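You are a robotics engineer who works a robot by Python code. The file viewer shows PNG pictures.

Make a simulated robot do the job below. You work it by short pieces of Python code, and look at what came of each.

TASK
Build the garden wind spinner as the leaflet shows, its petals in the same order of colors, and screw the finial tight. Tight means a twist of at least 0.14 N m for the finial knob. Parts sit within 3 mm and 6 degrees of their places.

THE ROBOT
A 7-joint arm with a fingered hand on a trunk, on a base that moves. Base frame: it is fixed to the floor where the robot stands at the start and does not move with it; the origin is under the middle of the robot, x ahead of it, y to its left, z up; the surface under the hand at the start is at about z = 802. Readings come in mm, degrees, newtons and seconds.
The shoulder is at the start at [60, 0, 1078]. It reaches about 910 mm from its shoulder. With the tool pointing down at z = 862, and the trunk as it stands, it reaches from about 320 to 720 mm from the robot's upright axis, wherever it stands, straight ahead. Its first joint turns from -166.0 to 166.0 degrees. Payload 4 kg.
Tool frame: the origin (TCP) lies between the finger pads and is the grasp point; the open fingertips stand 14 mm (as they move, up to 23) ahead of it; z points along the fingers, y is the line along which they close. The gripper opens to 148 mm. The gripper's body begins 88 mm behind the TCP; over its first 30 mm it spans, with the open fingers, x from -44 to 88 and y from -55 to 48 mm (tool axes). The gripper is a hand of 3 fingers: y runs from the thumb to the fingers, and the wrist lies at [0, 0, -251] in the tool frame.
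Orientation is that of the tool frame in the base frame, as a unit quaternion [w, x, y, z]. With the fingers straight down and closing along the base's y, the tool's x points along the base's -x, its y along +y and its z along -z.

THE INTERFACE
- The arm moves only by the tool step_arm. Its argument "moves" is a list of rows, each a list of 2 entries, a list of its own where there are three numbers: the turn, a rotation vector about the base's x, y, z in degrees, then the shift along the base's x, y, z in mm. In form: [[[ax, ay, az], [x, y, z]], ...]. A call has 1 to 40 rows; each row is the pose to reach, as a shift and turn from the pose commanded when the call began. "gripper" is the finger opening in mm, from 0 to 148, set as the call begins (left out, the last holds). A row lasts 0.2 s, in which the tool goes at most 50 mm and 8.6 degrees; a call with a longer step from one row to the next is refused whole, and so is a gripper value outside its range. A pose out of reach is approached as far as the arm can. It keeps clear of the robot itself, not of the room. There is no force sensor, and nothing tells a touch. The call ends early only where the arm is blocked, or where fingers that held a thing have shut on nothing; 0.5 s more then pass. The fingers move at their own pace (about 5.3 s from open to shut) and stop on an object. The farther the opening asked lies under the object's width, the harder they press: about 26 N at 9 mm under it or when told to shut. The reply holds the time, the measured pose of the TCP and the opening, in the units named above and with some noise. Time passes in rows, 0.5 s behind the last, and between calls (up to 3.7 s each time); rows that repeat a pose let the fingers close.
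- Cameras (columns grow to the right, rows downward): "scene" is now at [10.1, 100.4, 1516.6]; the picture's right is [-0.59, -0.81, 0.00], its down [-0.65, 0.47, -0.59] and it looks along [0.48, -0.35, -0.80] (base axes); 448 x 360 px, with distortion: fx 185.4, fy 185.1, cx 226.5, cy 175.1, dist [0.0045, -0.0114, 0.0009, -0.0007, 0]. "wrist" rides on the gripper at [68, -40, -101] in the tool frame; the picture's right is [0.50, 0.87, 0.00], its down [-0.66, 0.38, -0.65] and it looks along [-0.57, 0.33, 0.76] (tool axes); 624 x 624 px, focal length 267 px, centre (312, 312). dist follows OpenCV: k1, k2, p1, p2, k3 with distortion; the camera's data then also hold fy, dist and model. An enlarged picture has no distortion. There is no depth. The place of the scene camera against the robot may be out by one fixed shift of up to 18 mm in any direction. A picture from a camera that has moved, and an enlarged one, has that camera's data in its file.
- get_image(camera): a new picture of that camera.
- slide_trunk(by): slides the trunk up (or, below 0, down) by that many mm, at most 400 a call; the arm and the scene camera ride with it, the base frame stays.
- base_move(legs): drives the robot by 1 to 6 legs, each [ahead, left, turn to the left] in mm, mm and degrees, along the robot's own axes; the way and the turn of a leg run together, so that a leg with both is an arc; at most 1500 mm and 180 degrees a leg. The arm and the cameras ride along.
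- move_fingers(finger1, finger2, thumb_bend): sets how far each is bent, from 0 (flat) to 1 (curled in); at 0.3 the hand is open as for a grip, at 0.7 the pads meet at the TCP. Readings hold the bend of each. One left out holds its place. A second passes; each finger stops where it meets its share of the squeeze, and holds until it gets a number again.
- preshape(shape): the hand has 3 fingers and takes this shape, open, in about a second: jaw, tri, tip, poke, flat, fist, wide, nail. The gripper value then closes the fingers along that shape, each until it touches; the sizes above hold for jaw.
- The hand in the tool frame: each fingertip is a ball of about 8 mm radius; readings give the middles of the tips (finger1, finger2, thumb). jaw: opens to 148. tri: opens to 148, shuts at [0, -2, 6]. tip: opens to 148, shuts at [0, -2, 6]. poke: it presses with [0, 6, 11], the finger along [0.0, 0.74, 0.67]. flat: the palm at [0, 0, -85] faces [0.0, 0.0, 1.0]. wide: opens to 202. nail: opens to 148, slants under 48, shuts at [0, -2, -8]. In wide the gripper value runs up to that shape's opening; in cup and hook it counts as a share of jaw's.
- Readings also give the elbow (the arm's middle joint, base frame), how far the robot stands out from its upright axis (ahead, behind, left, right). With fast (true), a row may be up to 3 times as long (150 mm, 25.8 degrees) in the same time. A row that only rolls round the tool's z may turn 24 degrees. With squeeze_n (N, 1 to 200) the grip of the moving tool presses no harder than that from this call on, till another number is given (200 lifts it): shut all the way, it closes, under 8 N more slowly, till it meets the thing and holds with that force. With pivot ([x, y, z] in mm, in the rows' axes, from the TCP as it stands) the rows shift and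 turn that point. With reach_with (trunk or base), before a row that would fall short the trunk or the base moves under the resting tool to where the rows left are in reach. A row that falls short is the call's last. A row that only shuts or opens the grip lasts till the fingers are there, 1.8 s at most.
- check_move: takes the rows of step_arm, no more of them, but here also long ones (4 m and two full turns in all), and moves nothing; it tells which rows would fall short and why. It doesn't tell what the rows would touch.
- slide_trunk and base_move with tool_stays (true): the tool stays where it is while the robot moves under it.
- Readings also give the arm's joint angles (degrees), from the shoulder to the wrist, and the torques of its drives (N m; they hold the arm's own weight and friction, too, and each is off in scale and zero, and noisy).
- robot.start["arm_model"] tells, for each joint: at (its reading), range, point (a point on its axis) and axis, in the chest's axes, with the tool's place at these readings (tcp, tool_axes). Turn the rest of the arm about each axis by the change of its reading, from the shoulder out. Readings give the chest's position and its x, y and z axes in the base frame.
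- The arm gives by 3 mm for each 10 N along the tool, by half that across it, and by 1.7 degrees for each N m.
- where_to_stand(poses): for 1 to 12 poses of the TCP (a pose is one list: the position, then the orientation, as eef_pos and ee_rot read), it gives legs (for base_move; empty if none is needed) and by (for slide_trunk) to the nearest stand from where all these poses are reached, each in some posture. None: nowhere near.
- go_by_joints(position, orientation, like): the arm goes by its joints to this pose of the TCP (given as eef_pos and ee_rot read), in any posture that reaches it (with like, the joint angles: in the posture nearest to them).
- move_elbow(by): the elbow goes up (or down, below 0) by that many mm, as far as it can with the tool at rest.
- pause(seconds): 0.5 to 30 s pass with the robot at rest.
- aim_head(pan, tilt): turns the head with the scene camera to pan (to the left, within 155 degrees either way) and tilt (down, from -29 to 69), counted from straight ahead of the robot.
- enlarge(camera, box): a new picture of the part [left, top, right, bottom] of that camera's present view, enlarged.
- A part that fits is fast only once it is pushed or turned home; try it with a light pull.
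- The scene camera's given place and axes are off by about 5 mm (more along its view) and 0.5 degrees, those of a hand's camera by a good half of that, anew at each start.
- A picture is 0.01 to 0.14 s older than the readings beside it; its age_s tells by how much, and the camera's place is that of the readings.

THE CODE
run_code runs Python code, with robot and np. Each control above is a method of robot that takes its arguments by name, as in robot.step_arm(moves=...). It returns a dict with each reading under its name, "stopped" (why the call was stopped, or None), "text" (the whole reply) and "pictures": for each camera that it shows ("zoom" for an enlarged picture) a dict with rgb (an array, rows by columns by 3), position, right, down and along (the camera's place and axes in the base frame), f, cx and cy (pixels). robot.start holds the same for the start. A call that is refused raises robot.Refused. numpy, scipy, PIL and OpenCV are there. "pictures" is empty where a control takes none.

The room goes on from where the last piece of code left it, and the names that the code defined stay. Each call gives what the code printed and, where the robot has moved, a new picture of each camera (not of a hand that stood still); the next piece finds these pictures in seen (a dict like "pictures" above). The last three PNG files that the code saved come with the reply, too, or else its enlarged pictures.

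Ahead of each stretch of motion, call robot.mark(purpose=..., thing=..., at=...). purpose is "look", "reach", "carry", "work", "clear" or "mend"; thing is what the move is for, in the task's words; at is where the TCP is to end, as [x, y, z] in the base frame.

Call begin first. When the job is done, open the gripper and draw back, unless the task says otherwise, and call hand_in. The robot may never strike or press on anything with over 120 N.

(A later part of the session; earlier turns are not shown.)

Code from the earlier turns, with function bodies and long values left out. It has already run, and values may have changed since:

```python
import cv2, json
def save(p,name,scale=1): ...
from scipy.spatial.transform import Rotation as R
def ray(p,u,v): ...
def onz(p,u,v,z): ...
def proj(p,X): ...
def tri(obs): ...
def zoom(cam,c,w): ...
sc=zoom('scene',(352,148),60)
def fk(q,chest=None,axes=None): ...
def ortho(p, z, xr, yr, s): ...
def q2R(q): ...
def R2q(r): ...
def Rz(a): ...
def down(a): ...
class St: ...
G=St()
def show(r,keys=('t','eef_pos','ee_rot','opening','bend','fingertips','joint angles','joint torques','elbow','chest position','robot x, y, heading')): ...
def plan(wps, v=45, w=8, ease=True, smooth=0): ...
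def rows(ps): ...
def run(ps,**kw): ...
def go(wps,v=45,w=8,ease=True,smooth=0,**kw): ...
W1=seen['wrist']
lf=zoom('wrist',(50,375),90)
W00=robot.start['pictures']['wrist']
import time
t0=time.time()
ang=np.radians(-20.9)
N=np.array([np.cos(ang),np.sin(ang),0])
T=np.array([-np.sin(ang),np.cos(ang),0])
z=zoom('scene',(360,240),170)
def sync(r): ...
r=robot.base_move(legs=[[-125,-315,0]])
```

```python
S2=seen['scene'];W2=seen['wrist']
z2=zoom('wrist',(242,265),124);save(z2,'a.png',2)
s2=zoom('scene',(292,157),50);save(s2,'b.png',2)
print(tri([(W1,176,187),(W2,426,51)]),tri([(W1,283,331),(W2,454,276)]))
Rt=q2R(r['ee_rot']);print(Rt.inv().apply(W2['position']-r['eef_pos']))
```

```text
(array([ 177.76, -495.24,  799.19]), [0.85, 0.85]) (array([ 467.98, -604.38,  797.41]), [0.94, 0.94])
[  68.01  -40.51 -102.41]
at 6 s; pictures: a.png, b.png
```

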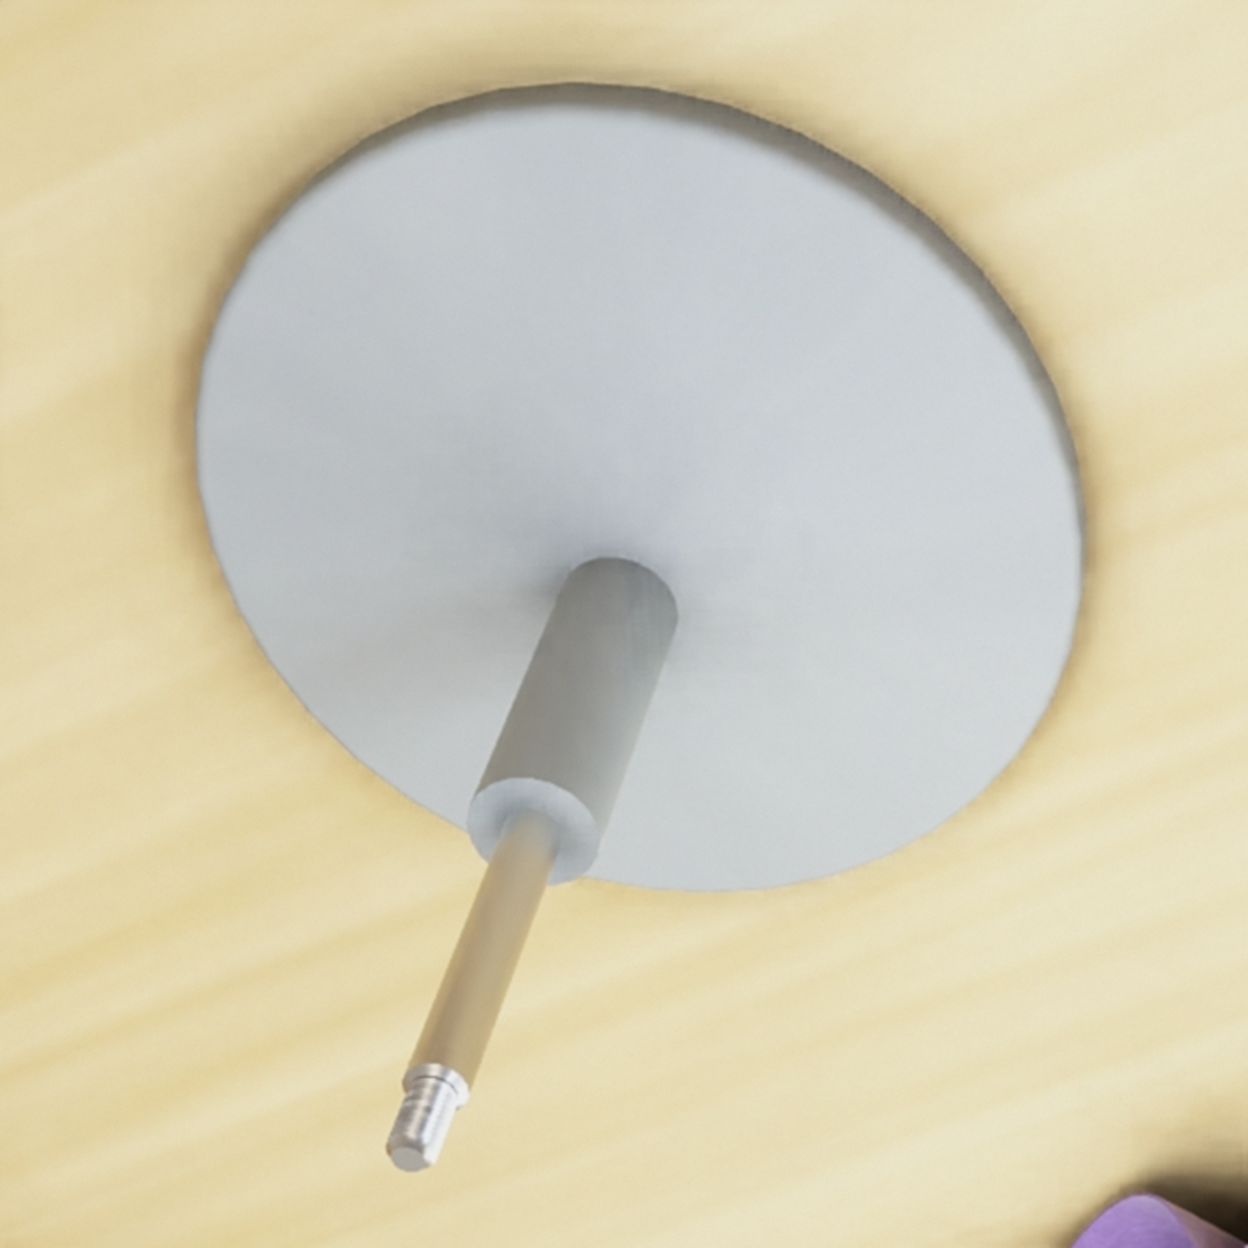

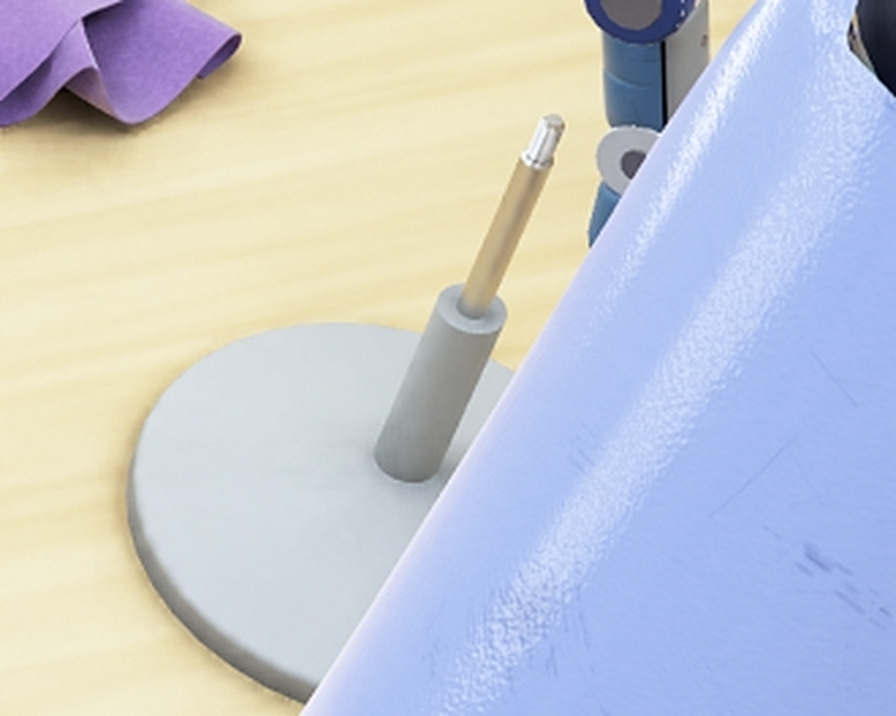

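```python
tip,e=tri([(z2,410/2,1159/2),(lf,222,385)]);print(tip,e)
print('scene',tri([(sc,623/2,123/2),(s2,554/2,120/2)]))
def onaxis(p,u,v,xy):
    o,d=ray(p,u,v);s=((np.array(xy[:2])-o[:2])@d[:2])/(d[:2]@d[:2]);return o+s*d
for n,uv in dict(thread0=(437,1087),shoulder=(533,831),postbase=(620,607)).items(): print(n,onaxis(z2,uv[0]/2,uv[1]/2,tip))
def circ(P):
    P=np.array(P)[:,:2];A=np.c_[2*P,np.ones(len(P))];s=np.linalg.lstsq(A,(P**2).sum(1),rcond=None)[0];rr=np.sqrt(s[2]+s[:2]@s[:2]);return s[:2],rr,np.linalg.norm(P-s[:2],axis=1)-rr
for z in (804,808):print(z,circ([onz(z2,u/2,v/2,z) for u,v in [(198,440),(310,712),(700,890),(1000,775),(1080,550),(900,215),(580,108),(300,200)]]))
zs=onaxis(z2,533/2,831/2,tip)[2];print(circ([onz(z2,u/2,v/2,zs) for u,v in [(467,822),(525,778),(598,840),(555,884),(485,860),(575,797)]]))
zs=onaxis(z2,437/2,1087/2,tip)[2];print(np.linalg.norm(onz(z2,403/2,1080/2,zs)-onz(z2,469/2,1095/2,zs)))
```

```text
[ 184.25 -824.63  959.15] [1.38, 1.38]
scene (array([ 182.38, -810.85,  946.95]), [1.49, 1.49])
thread0 [ 183.26 -824.95  944.64]
shoulder [ 182.75 -825.11  890.89]
postbase [ 182.58 -825.16  831.29]
804 (array([ 183.75, -828.8 ]), np.float64(70.60543773950361), array([-0.24,  0.51, -0.09, -0.11, -0.39,  0.93, -0.48, -0.14]))
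808 (array([ 183.  , -826.42]), np.float64(69.88072193000575), array([-0.23,  0.5 , -0.09, -0.11, -0.38,  0.92, -0.47, -0.14]))
(array([ 182.83, -825.25]), np.float64(8.879808357753452), array([-0.03, -0.01, -0.08,  0.04,  0.02,  0.07]))
7.906584882830709
at 6 s; pictures: none, as the robot has not moved
```

```python
LOG=[]
def keep(name,**extra):
    w=robot.get_image(camera='wrist')['pictures']['wrist']
    d=dict(name=name,w=w,r=G.last,p=G.p.copy(),rot=G.r,**extra);LOG.append(d);return d
robot.mark(purpose='reach',thing='wind spinner stand',at=[183,-825,886])
r=go([([183.3,-825.2,1030],down(-75)),([183.3,-825.2,990],down(-75))],smooth=1,gripper=70);show(r)
d=keep('stand_above');z3=zoom('wrist',(312,240),230);d['z']=z3
def draw(p,pts,name,scale=2,lines=None,col=(255,0,0)):
    im=cv2.resize(p['rgb'],None,fx=scale,fy=scale,interpolation=cv2.INTER_CUBIC).copy()
    if pts is not None:
        for u,v in proj(p,np.array(pts))*scale: cv2.drawMarker(im,(int(round(u-.5)),int(round(v-.5))),col,cv2.MARKER_CROSS,11,1)
    for L in (lines or []):
        cv2.polylines(im,[np.round((proj(p,np.array(L))*scale-.5)*16).astype(np.int32)],False,col,1,cv2.LINE_AA,4)
    save(im,name)
def ring(c,rad,n=60,rot=None):
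    a=np.linspace(0,2*np.pi,n);P=np.c_[rad*np.cos(a),rad*np.sin(a),0*a]
    return (P if rot is None else rot.apply(P))+np.array(c)
draw(z3,[[183.3,-825.2,959]],'a.png',2,[ring([183.3,-825.2,891],9),ring([183.3,-825.2,944.6],4),ring([183.3,-825.2,809],70)])
```

```text
stopped: None
t=7.4; eef_pos=[180.5, -824.5, 990.1]; ee_rot=[-0.001, 0.609, 0.794, 0.0]; opening=75.0; bend=[0.5, 0.5, 0.49]; fingertips=[[37.7, 21.7, 5.8], [-38.4, 21.9, 6.4], [0.3, -46.3, 6.0]]; joint angles=[-87.8, -52.6, -123.7, 66.7, -42.1, 80.7, -56.3]; joint torques=[-0.57, 20.01, 6.94, -3.49, -0.01, 0.08, 0.1]; elbow=[-43.0, -592.7, 1265.6]; chest position=[-124.9, -312.7, 1079.3]; robot x, y, heading=[-124.6, -312.5, -0.0]
at 7 s; pictures: scene, wrist, a.png
```

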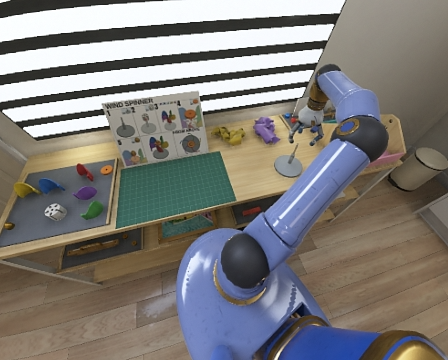

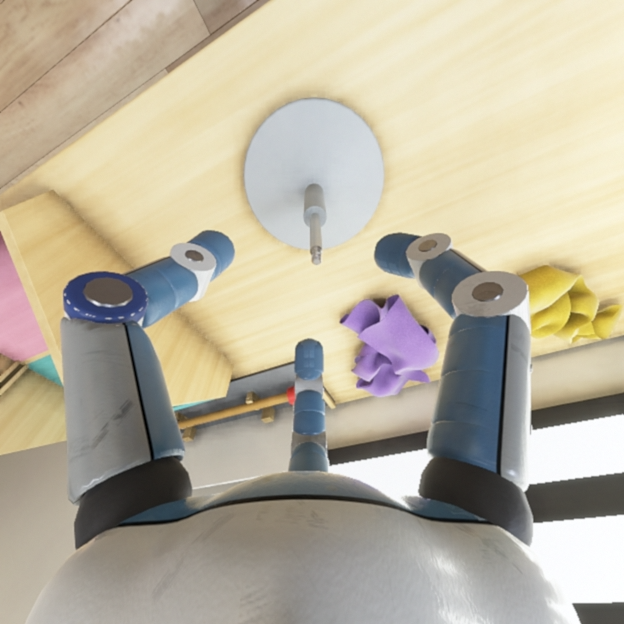

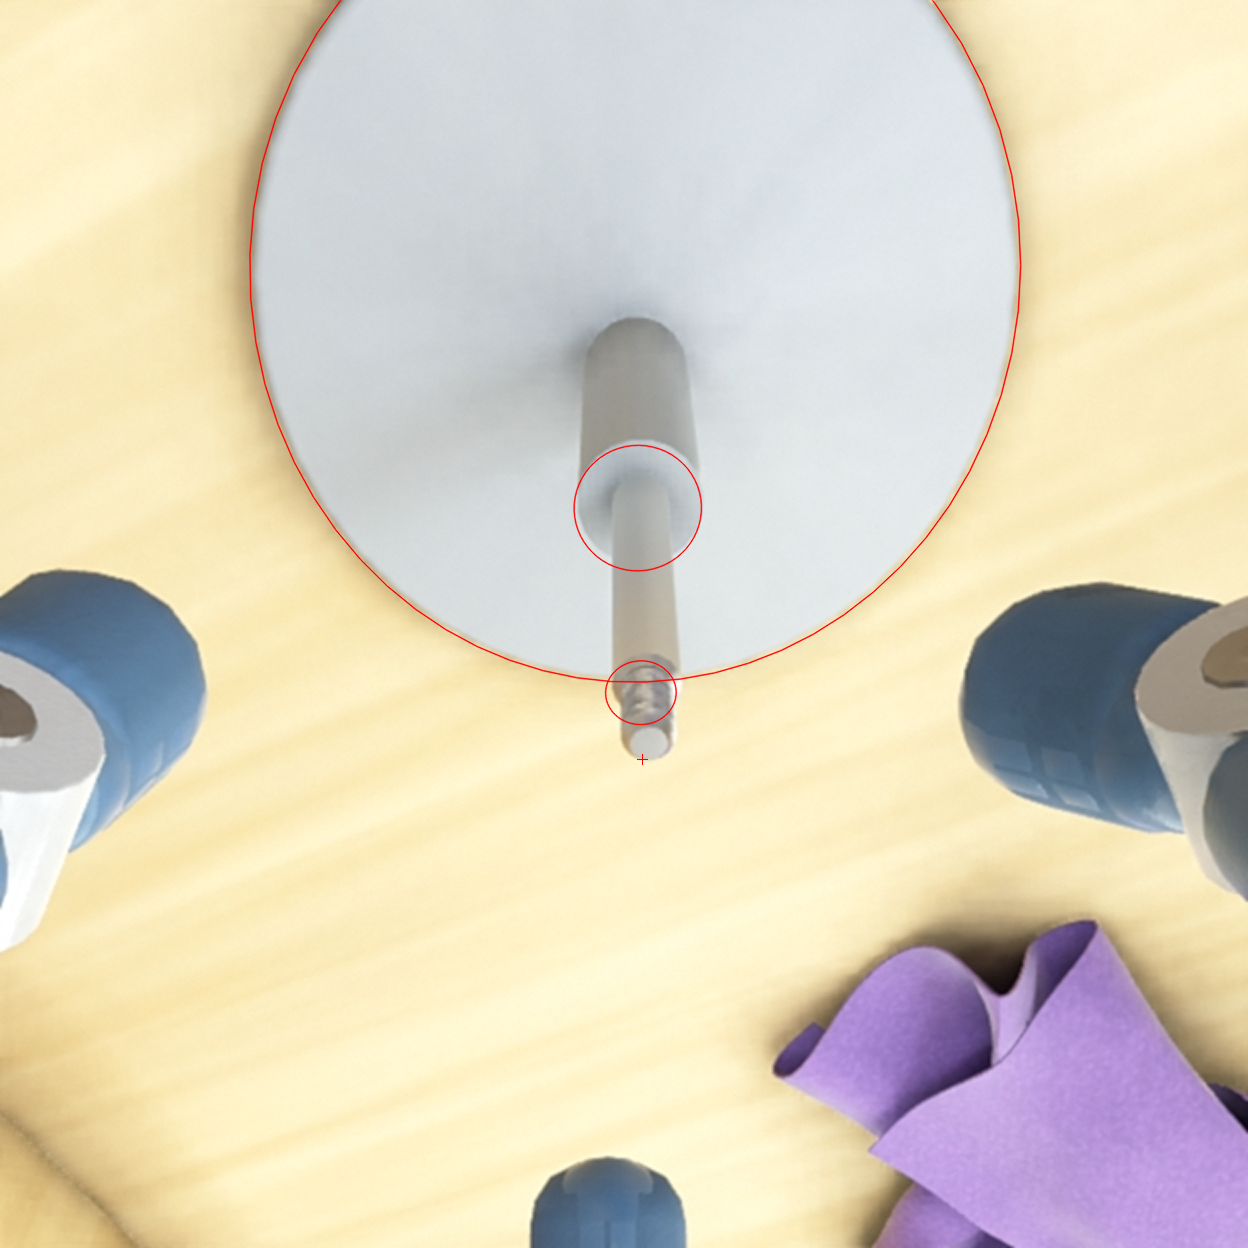

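```python
print(tri([(z2,410/2,1159/2),(lf,222,385),(z3,648/2,742/2)]))
print(seen['wrist']['position'],z3['position'],r['pictures']['wrist']['position'], seen['wrist']['age_s'],z3['age_s'])
Rt=q2R(r['ee_rot']);print(Rt.inv().apply(z3['position']-r['eef_pos']))
P,Rm,_=fk(r['joint angles']);print(P+r['chest position'])
CAMP=np.array([68.2,-40,-102.8])
def toolcam(p,cp=None,cr=None):
    q=dict(p);q['position']=CAMP if cp is None else cp
    M=np.array([[0.5,0.8660,0],[-0.6563,0.3789,-0.6524],[-0.565,0.3262,0.7579]]) if cr is None else cr
    q['right'],q['down'],q['along']=M;return q
zf=zoom('wrist',(310,290),250);d['zf']=zf
tc=toolcam(zf)
def sph(p,c,rad):
    dd=np.array(c)-p['position'];rot=R.align_vectors([dd],[[0,0,1]])[0];return ring(c,rad,rot=rot)
draw(tc,r['fingertips'],'a.png',2,[sph(tc,c,8) for c in r['fingertips']])
```

```text
(array([ 183.65, -823.97,  959.13]), [0.7, 2.08, 1.38])
Traceback (most recent call last):
  File "code15", line 3, in <module>
    print(seen['wrist']['position'],z3['position'],r['pictures']['wrist']['position'], seen['wrist']['age_s'],z3['age_s'])
                                                   ~~~~~~~~~~~~~^^^^^^^^^
KeyError: 'wrist'
at 7 s; pictures: none, as the robot has not moved
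```

```python
print(seen['wrist']['position'],z3['position'], seen['wrist']['age_s'],z3['age_s'])
Rt=q2R(r['ee_rot']);print(Rt.inv().apply(z3['position']-r['eef_pos']))
P,Rm,_=fk(r['joint angles']);print(P+r['chest position'])
CAMP=np.array([68.2,-40,-102.8])
def toolcam(p,cp=None,cr=None):
    q=dict(p);q['position']=CAMP if cp is None else cp
    M=np.array([[0.5,0.8660,0],[-0.6563,0.3789,-0.6524],[-0.565,0.3262,0.7579]]) if cr is None else cr
    q['right'],q['down'],q['along']=M;return q
zf=zoom('wrist',(310,290),250);d['zf']=zf;print(zf['position'])
tc=toolcam(zf)
def sph(p,c,rad):
    dd=np.array(c)-p['position'];rot=R.align_vectors([dd],[[0,0,1]])[0];return ring(c,rad,rot=rot)
draw(tc,r['fingertips'],'a.png',2,[sph(tc,c,8) for c in r['fingertips']])
c=robot.check_move(moves=[[[0,0,0],[0,0,-100]]]);print(c['text'],c.keys())
```

```text
[ 125.8 -770.3 1093. ] [ 125.8 -770.3 1093. ] 0.022 0.022
[  66.69  -38.91 -102.75]
[ 180.49 -825.28  990.65]
[ 125.8 -770.3 1093. ]
every row is in reach
fingertips at the last pose, as now bent (base frame): [[193.0, -783.0, 883.0], [213.0, -856.0, 883.0], [136.0, -837.0, 883.0]] dict_keys(['stopped', 'text', 'every row is in reach', 'fingertips at the last pose, as now bent (base frame)', 'pictures'])
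at 7 s; pictures: scene, wrist, a.png
```

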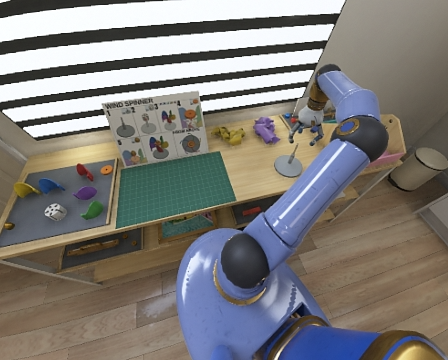

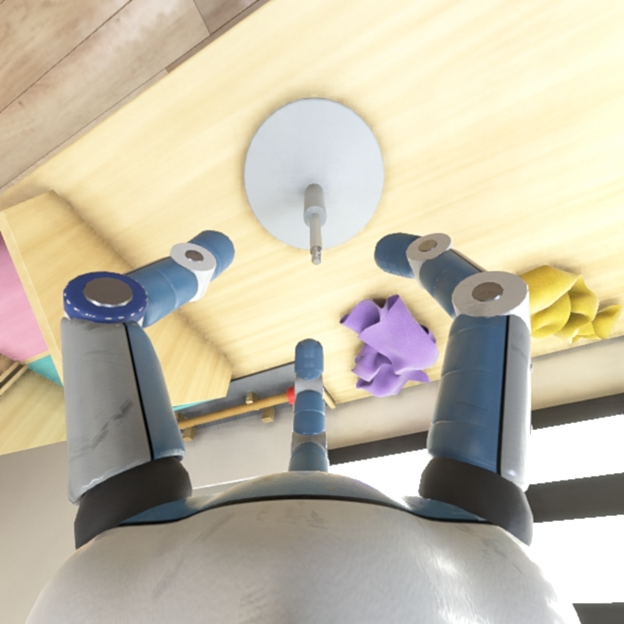

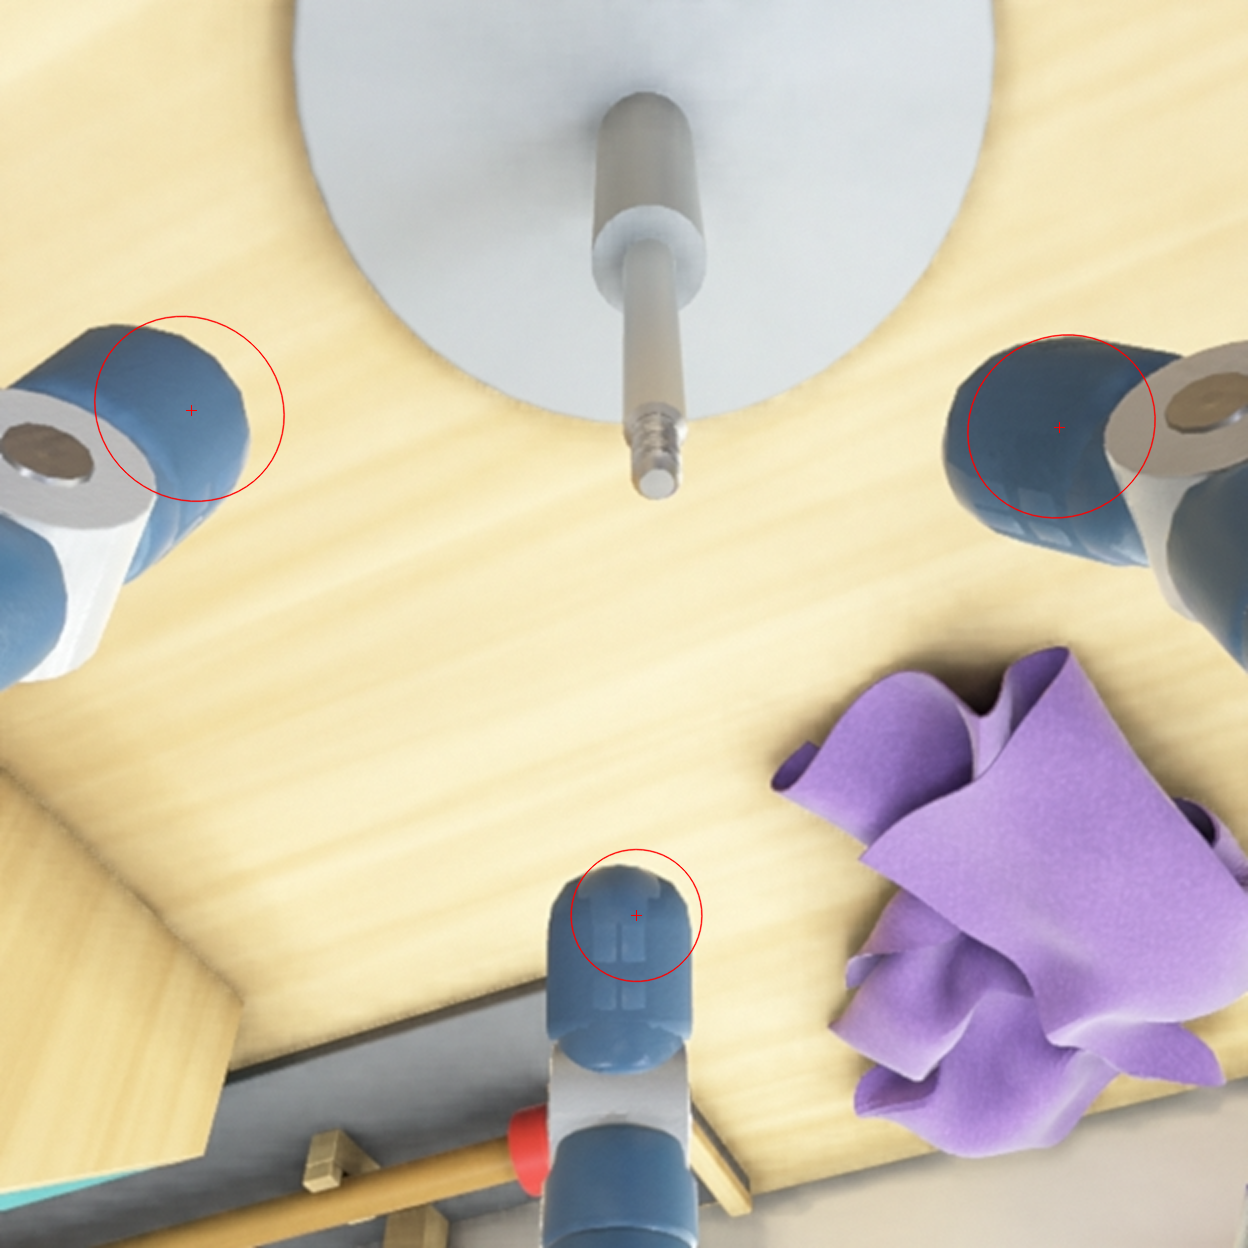

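```python
G.p=np.array([180.9,-825.2,990.2])
robot.mark(purpose='reach',thing='wind spinner stand',at=[185,-822,886])
ps=plan([([185.2,-822.3,955],down(-75)),([185.2,-822.3,886],down(-75))],v=30)
r=run(ps,gripper=36);show(r)
d=keep('stand_around');zz=zoom('wrist',(312,340),200);d['z']=zz;save(zz,'a.png',1.5)
```

```text
stopped: None
t=9.0; eef_pos=[186.8, -821.4, 884.9]; ee_rot=[0.001, 0.609, 0.793, 0.001]; opening=36.6; bend=[0.6, 0.61, 0.6]; fingertips=[[23.1, 13.1, 6.9], [-22.2, 12.6, 4.2], [0.3, -25.9, 6.5]]; joint angles=[-87.6, -59.7, -126.7, 74.3, -47.9, 68.9, -51.5]; joint torques=[-0.61, 20.92, 7.56, -3.04, -0.06, -0.05, 0.08]; elbow=[-49.4, -617.5, 1229.4]; chest position=[-124.8, -312.7, 1079.3]; robot x, y, heading=[-124.6, -312.5, -0.0]
at 9 s; pictures: scene, wrist, a.png
```

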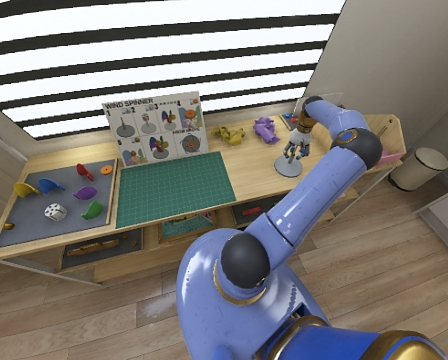

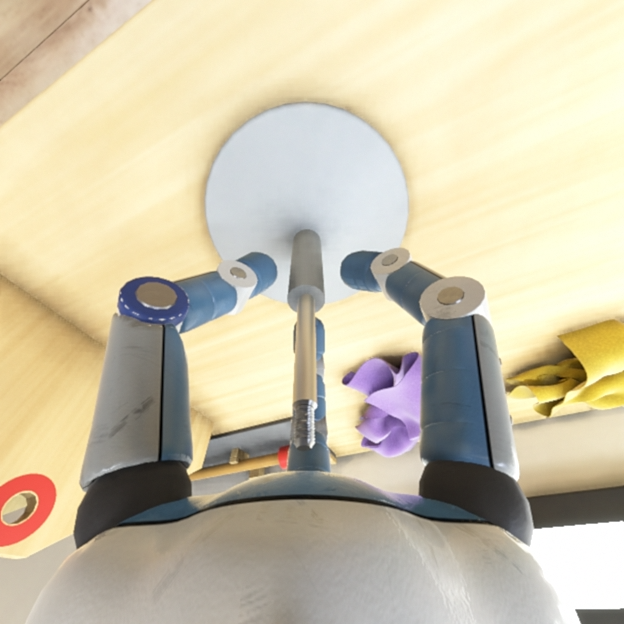

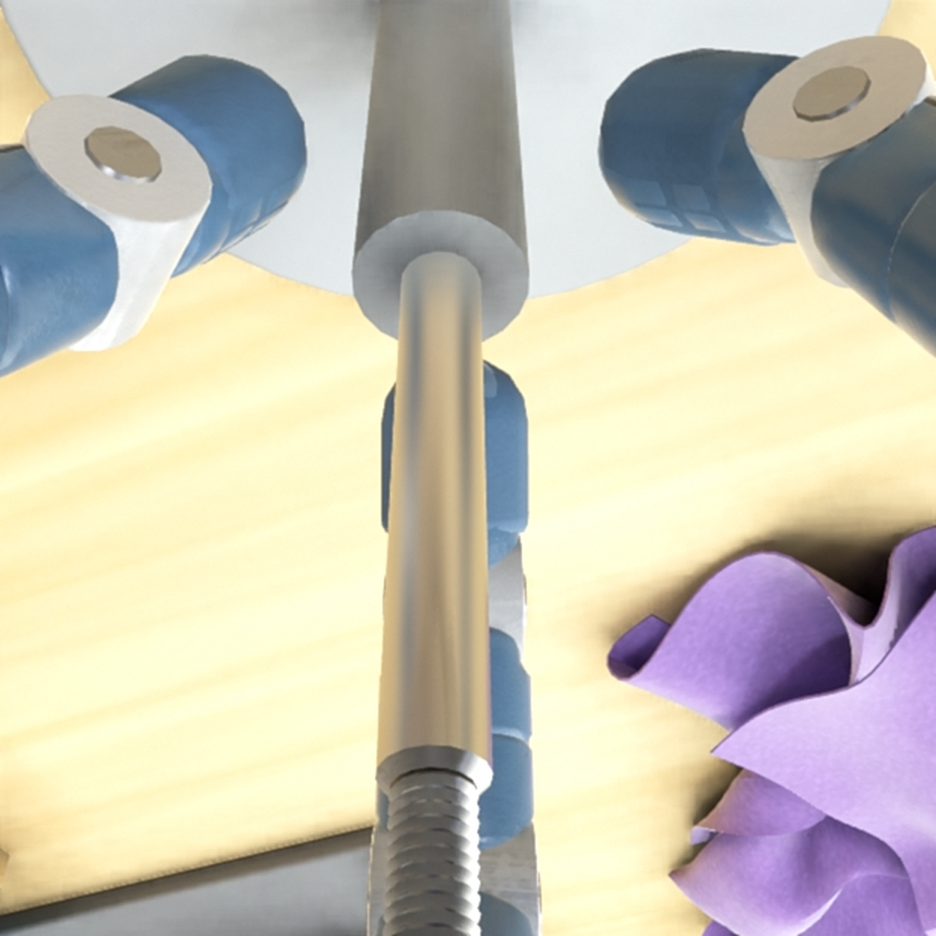

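```python
r=run([(G.p+[-0.8,-0.8,0],G.r)]*2,gripper=0);show(r)
d=keep('stand_grip');zz=zoom('wrist',(312,355),220);d['z']=zz;save(zz,'a.png',1.5)
robot.mark(purpose='carry',thing='wind spinner stand',at=[432,-185,890])
r=go([(G.p+[0,0,35],G.r)],v=10);show(r)
d=keep('stand_lift');zz=zoom('wrist',(312,355),220);d['z']=zz;save(zz,'b.png',1.5)
s3=zoom('scene',(292,157),50);save(s3,'c.png',2)
```

```text
stopped: None
t=9.9; eef_pos=[184.9, -822.0, 884.8]; ee_rot=[0.001, 0.609, 0.793, 0.001]; opening=16.0; bend=[0.64, 0.65, 0.66]; fingertips=[[15.5, 8.8, 6.2], [-13.5, 8.2, 6.4], [-0.4, -17.3, 6.8]]; joint angles=[-87.5, -59.8, -126.7, 74.1, -47.9, 68.9, -51.7]; joint torques=[-0.73, 20.67, 8.03, -2.87, 0.11, -0.3, 0.05]; elbow=[-48.2, -614.4, 1229.3]; chest position=[-125.0, -312.7, 1079.3]; robot x, y, heading=[-124.7, -312.5, -0.0]
stopped: None
t=11.4; eef_pos=[185.6, -823.6, 921.2]; ee_rot=[0.001, 0.609, 0.793, 0.001]; opening=9.9; bend=[0.69, 0.7, 0.66]; fingertips=[[7.5, 6.1, 6.0], [-8.1, 4.1, 4.2], [0.0, -15.9, 6.1]]; joint angles=[-87.2, -57.5, -124.7, 72.4, -46.4, 72.8, -52.7]; joint torques=[-0.35, 19.19, 6.37, -3.29, -0.23, 0.53, 0.06]; elbow=[-47.1, -607.7, 1241.0]; chest position=[-124.7, -312.7, 1079.3]; robot x, y, heading=[-124.7, -312.5, -0.0]
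at 12 s; pictures: scene, wrist, a.png, b.png, c.png
```

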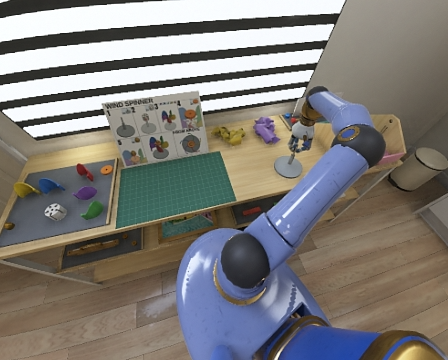

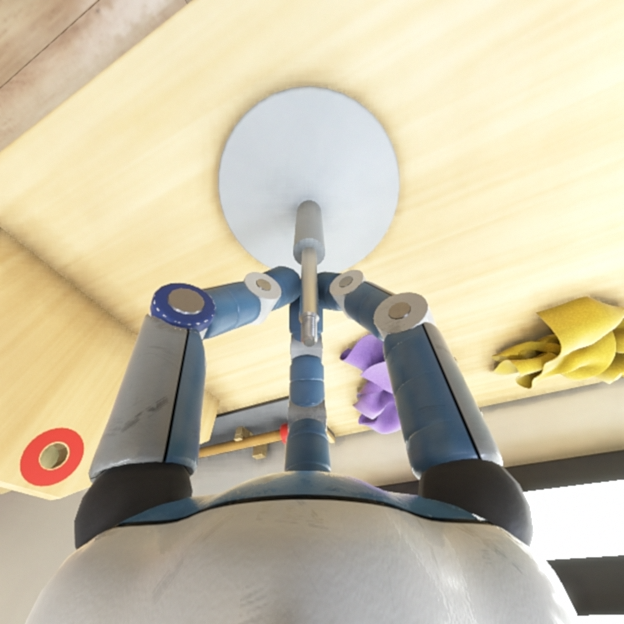

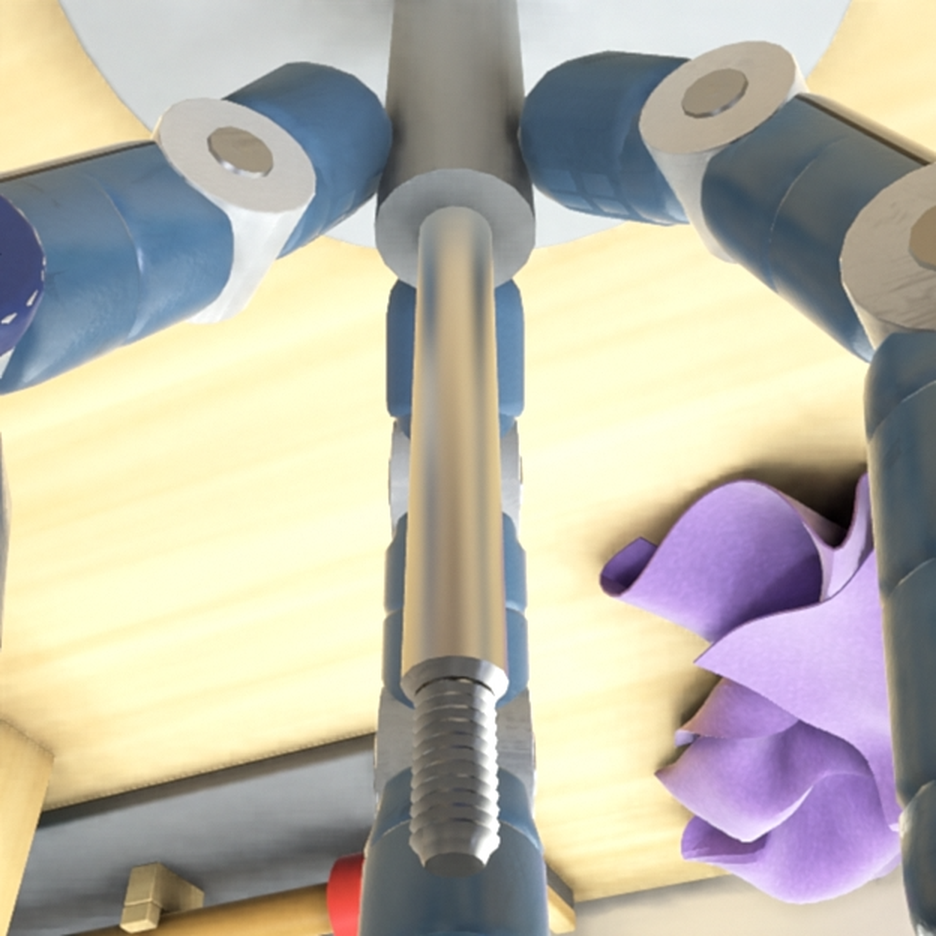

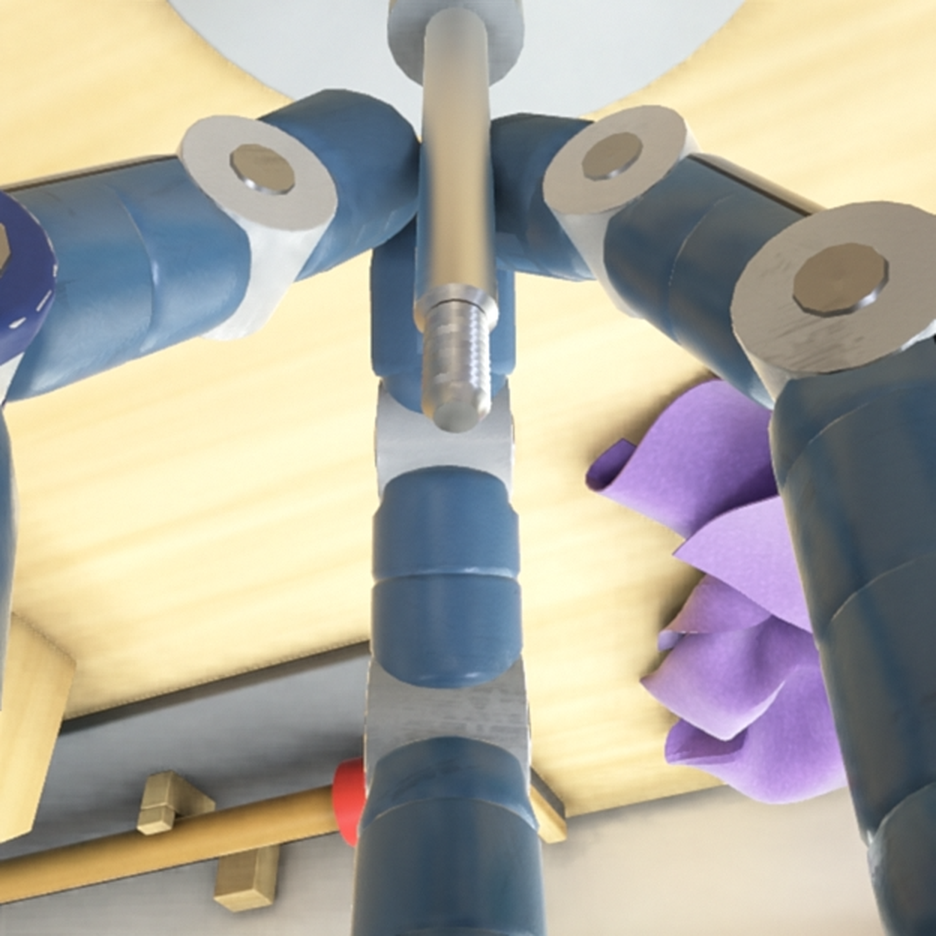

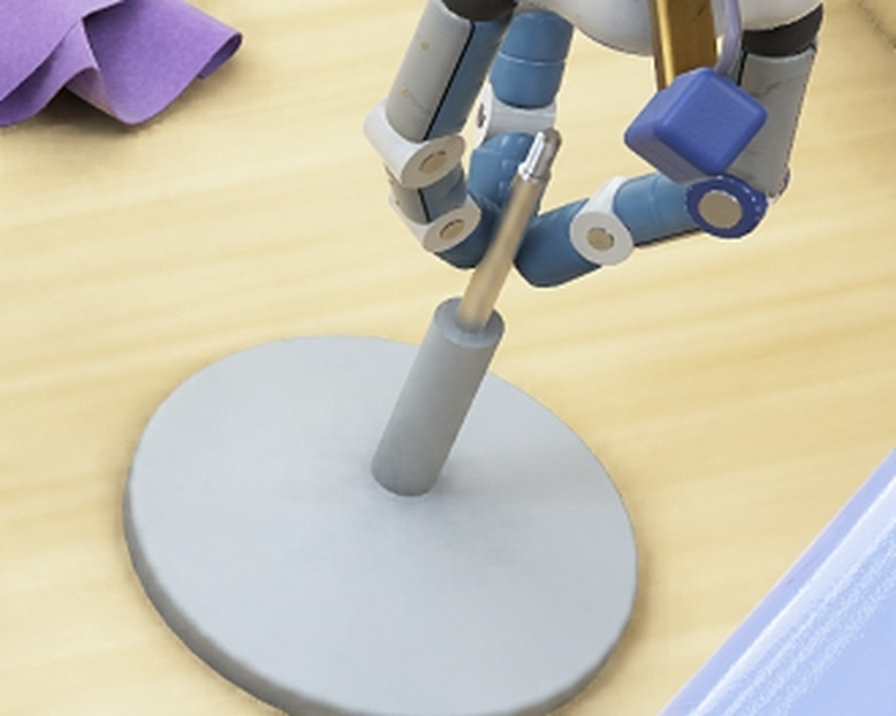

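```python
for nm,pts in (('stand_around',dict(sh=(441,275))),('stand_grip',dict(sh=(455,232),tip=(455,863))),('stand_lift',dict(sh=(456,28),tip=(457,416)))):
    d=[x for x in LOG if x['name']==nm][0];p=d['z'];rr=d['r'];Rt=q2R(rr['ee_rot'])
    for k,(u,v) in pts.items():
        X=onz(p,u/1.5,v/1.5,dict(sh=891,tip=959)[k]);print(nm,k,X,Rt.inv().apply(X-p['position'])+CAMP, 'cam',p['position'],Rt.inv().apply(p['position']-rr['eef_pos']))
print(onz(s2,554/2,120/2,947),onz(s3,550/2,133/2,947))
def jac(q):
    P,Rt,_=fk(q);J=np.zeros((6,7))
    for i in range(7):
        q2=np.array(q,float);q2[i]+=0.01;P2,R2,_=fk(q2);J[:3,i]=(P2-P)/1000/np.radians(.01);J[3:,i]=R.from_matrix(R2@Rt.T).as_rotvec()/np.radians(.01)
    return J
print(jac(G.last['joint angles']))
```

```text
stand_around sh [ 183.04 -822.21  891.  ] [ 0.79 -4.01 -5.07] cam [ 130.6 -766.4  988.6] [  67.6   -39.81 -103.84]
stand_grip sh [ 181.69 -821.51  891.  ] [ 1.98 -3.43 -6.07] cam [ 129.  -767.   987.6] [  67.52  -39.53 -102.94]
stand_grip tip [ 177.89 -816.95  959.  ] [  7.34  -5.73 -74.08] cam [ 129.  -767.   987.6] [  67.52  -39.53 -102.94]
stand_lift sh [ 180.37 -818.27  891.  ] [ 7.39 -6.14 27.72] cam [ 131.6 -768.3 1021.4] [  67.32  -37.62 -100.33]
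stand_lift tip [ 179.4  -816.75  959.  ] [  9.08  -6.5  -40.28] cam [ 131.6 -768.3 1021.4] [  67.32  -37.62 -100.33]
[ 183.9  -812.25  947.  ] [ 181.53 -808.    947.  ]
[[-0.51 -0.01  0.41  0.02  0.15 -0.2  -0.  ]
 [-0.25 -0.16  0.13  0.35  0.19  0.15  0.  ]
 [ 0.    0.5   0.23 -0.22  0.   -0.    0.  ]
 [ 0.   -1.   -0.04  0.59  0.76  0.61  0.  ]
 [ 0.    0.05 -0.84  0.41 -0.58  0.79  0.  ]
 [-1.   -0.    0.54  0.69 -0.3   0.   -1.  ]]
at 12 s; pictures: none, as the robot has not moved
```

```python
robot.mark(purpose='mend',thing='wind spinner stand',at=[182,-818,880])
p0=G.p.copy()
ps=[(p0,G.r)]+plan([(p0+[-3.8,5,-6],G.r),(p0+[-3.8,5,-41],G.r)],v=12)
r=run(ps,gripper=34);show(r)
d=keep('stand_around2');zz=zoom('wrist',(312,355),220);d['z']=zz;save(zz,'a.png',1.5)
```

```text
stopped: None
t=14.1; eef_pos=[180.2, -818.0, 878.8]; ee_rot=[0.001, 0.609, 0.793, 0.001]; opening=32.6; bend=[0.61, 0.61, 0.61]; fingertips=[[21.3, 13.1, 6.2], [-20.5, 11.7, 6.0], [-0.5, -25.2, 5.2]]; joint angles=[-86.4, -59.8, -126.0, 76.3, -48.8, 68.0, -50.7]; joint torques=[-0.68, 20.43, 7.82, -3.15, -0.06, 0.03, 0.09]; elbow=[-54.9, -614.6, 1229.4]; chest position=[-124.7, -313.5, 1078.4]; robot x, y, heading=[-124.6, -312.5, -0.0]
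at 14 s; pictures: scene, wrist, a.png
```

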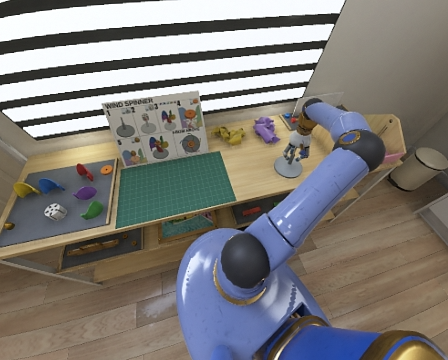

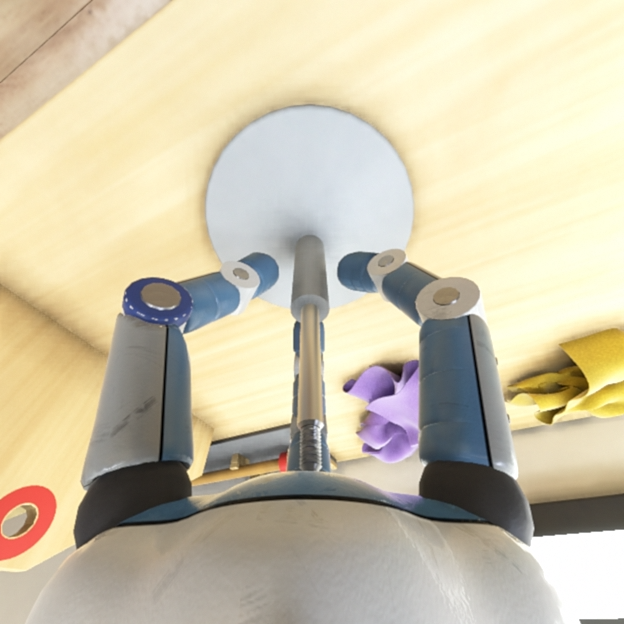

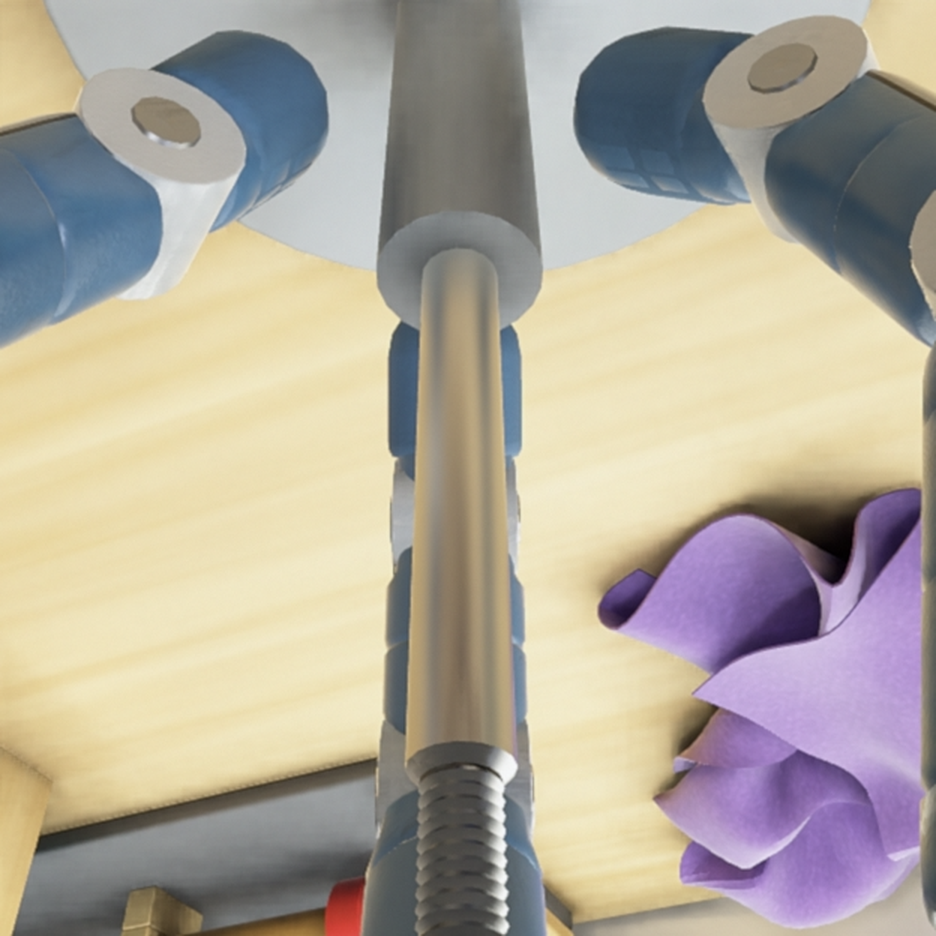

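```python
K=('t','eef_pos','opening','bend','fingertips','joint torques')
r=run([(G.p+[0.5,0.3,0],G.r)]*7,gripper=0);show(r,K);print(r['text'][-300:])
d=keep('stand_grip2');zz=zoom('wrist',(312,355),220);d['z']=zz;save(zz,'a.png',1.5)
r=go([(G.p+[0,0,5],G.r)],v=1.5);show(r,K)
d=keep('stand_lift2');zz=zoom('wrist',(312,355),220);d['z']=zz;save(zz,'b.png',1.5)
```

```text
stopped: None
t=17.6; eef_pos=[182.9, -818.1, 878.7]; opening=11.0; bend=[0.66, 0.69, 0.67]; fingertips=[[12.7, 8.4, 6.1], [-8.8, 4.3, 5.2], [0.3, -14.9, 6.5]]; joint torques=[-0.98, 21.27, 8.91, -3.58, 0.06, -0.31, 0.05]
z of: [230.0, -130.0]
trunk travel left (down, up): [-514.0, 76.0]
robot x, y, heading: [-124.6, -312.5, -0.0]
stands out: [358.0, 334.0, 324.0, 558.0]
chest position: [-124.6, -313.4, 1078.5]
chest axes: [[1.0, 0.0015, 0.0], [-0.0015, 1.0, 0.0002], [0.0, -0.0002, 1.0]]
head pan, tilt: [-35.8, 53.5]
stopped: None
t=18.8; eef_pos=[182.9, -817.0, 879.4]; opening=11.0; bend=[0.66, 0.69, 0.66]; fingertips=[[12.7, 8.4, 6.1], [-8.1, 4.7, 5.1], [0.3, -14.9, 6.5]]; joint torques=[-0.96, 28.62, 13.2, -5.49, -0.01, -0.21, 0.06]
at 19 s; pictures: scene, wrist, a.png, b.png
```

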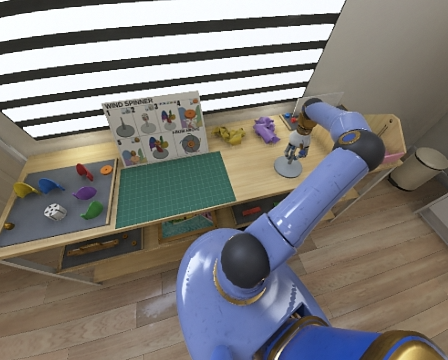

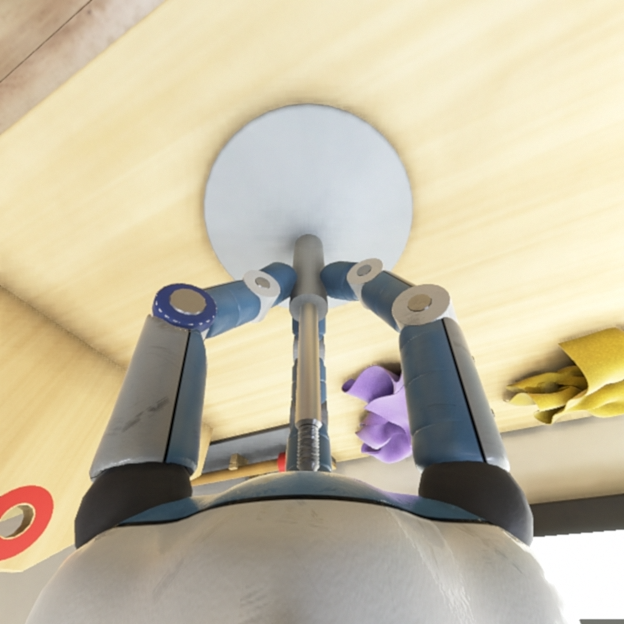

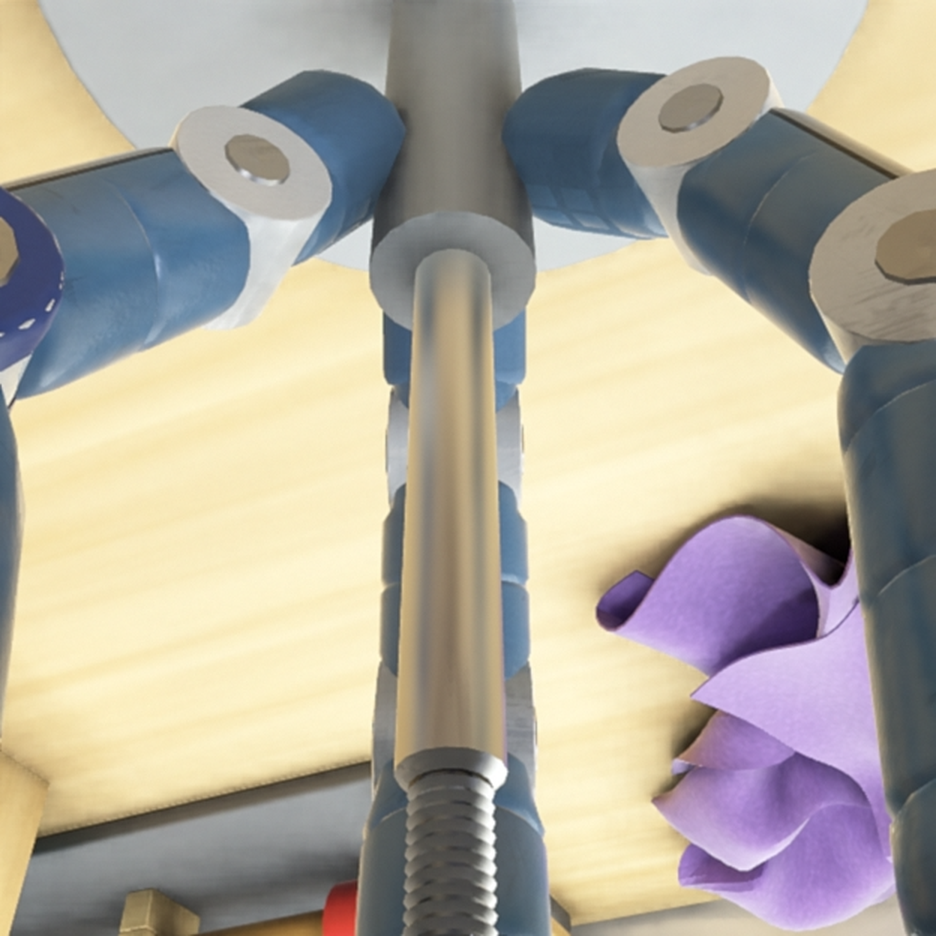

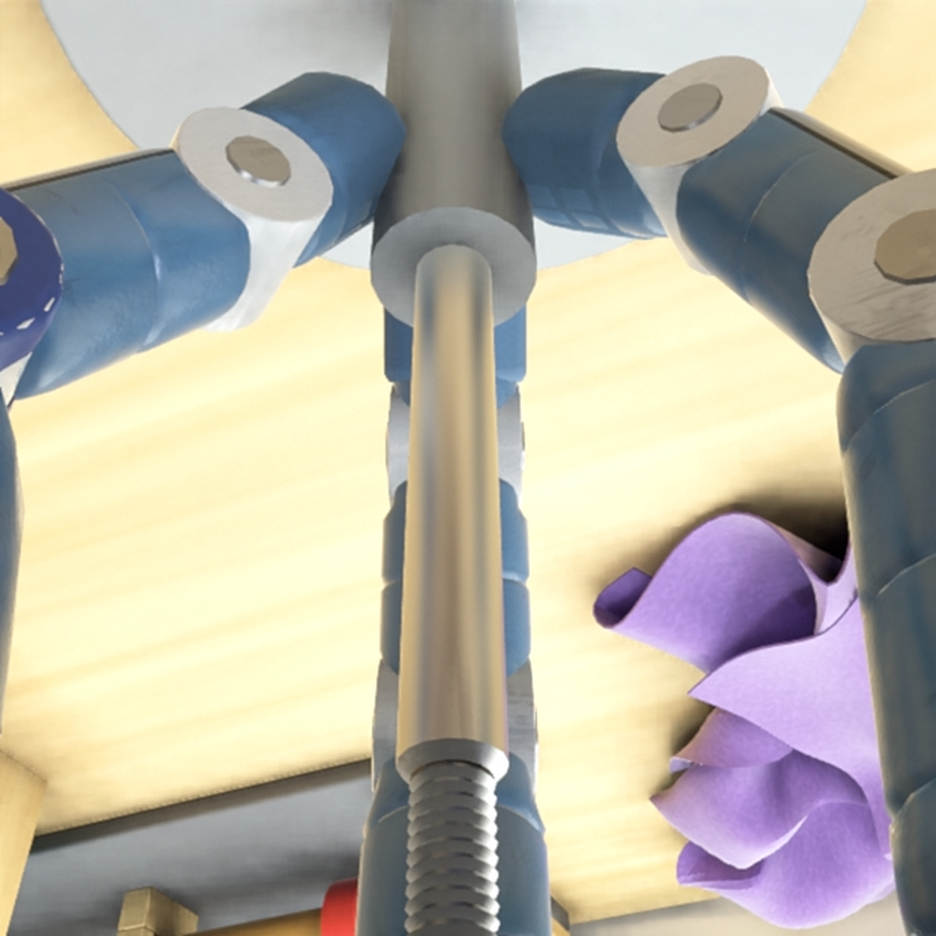

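```python
robot.mark(purpose='carry',thing='wind spinner stand',at=[432,-185,882])
r=go([(G.p+[0,0,12],G.r)],v=3);show(r,K)
d=keep('stand_lift3');zz=zoom('wrist',(312,355),220);d['z']=zz;save(zz,'b.png',1.5)
s3=zoom('scene',(292,160),56);save(s3,'c.png',2)
```

```text
stopped: None
t=20.7; eef_pos=[181.4, -818.4, 896.0]; opening=10.7; bend=[0.66, 0.69, 0.66]; fingertips=[[12.7, 8.4, 6.1], [-8.1, 4.7, 5.1], [0.3, -14.9, 6.5]]; joint torques=[-0.52, 30.4, 13.72, -5.94, -0.06, 0.04, 0.05]
at 21 s; pictures: scene, wrist, b.png, c.png
```

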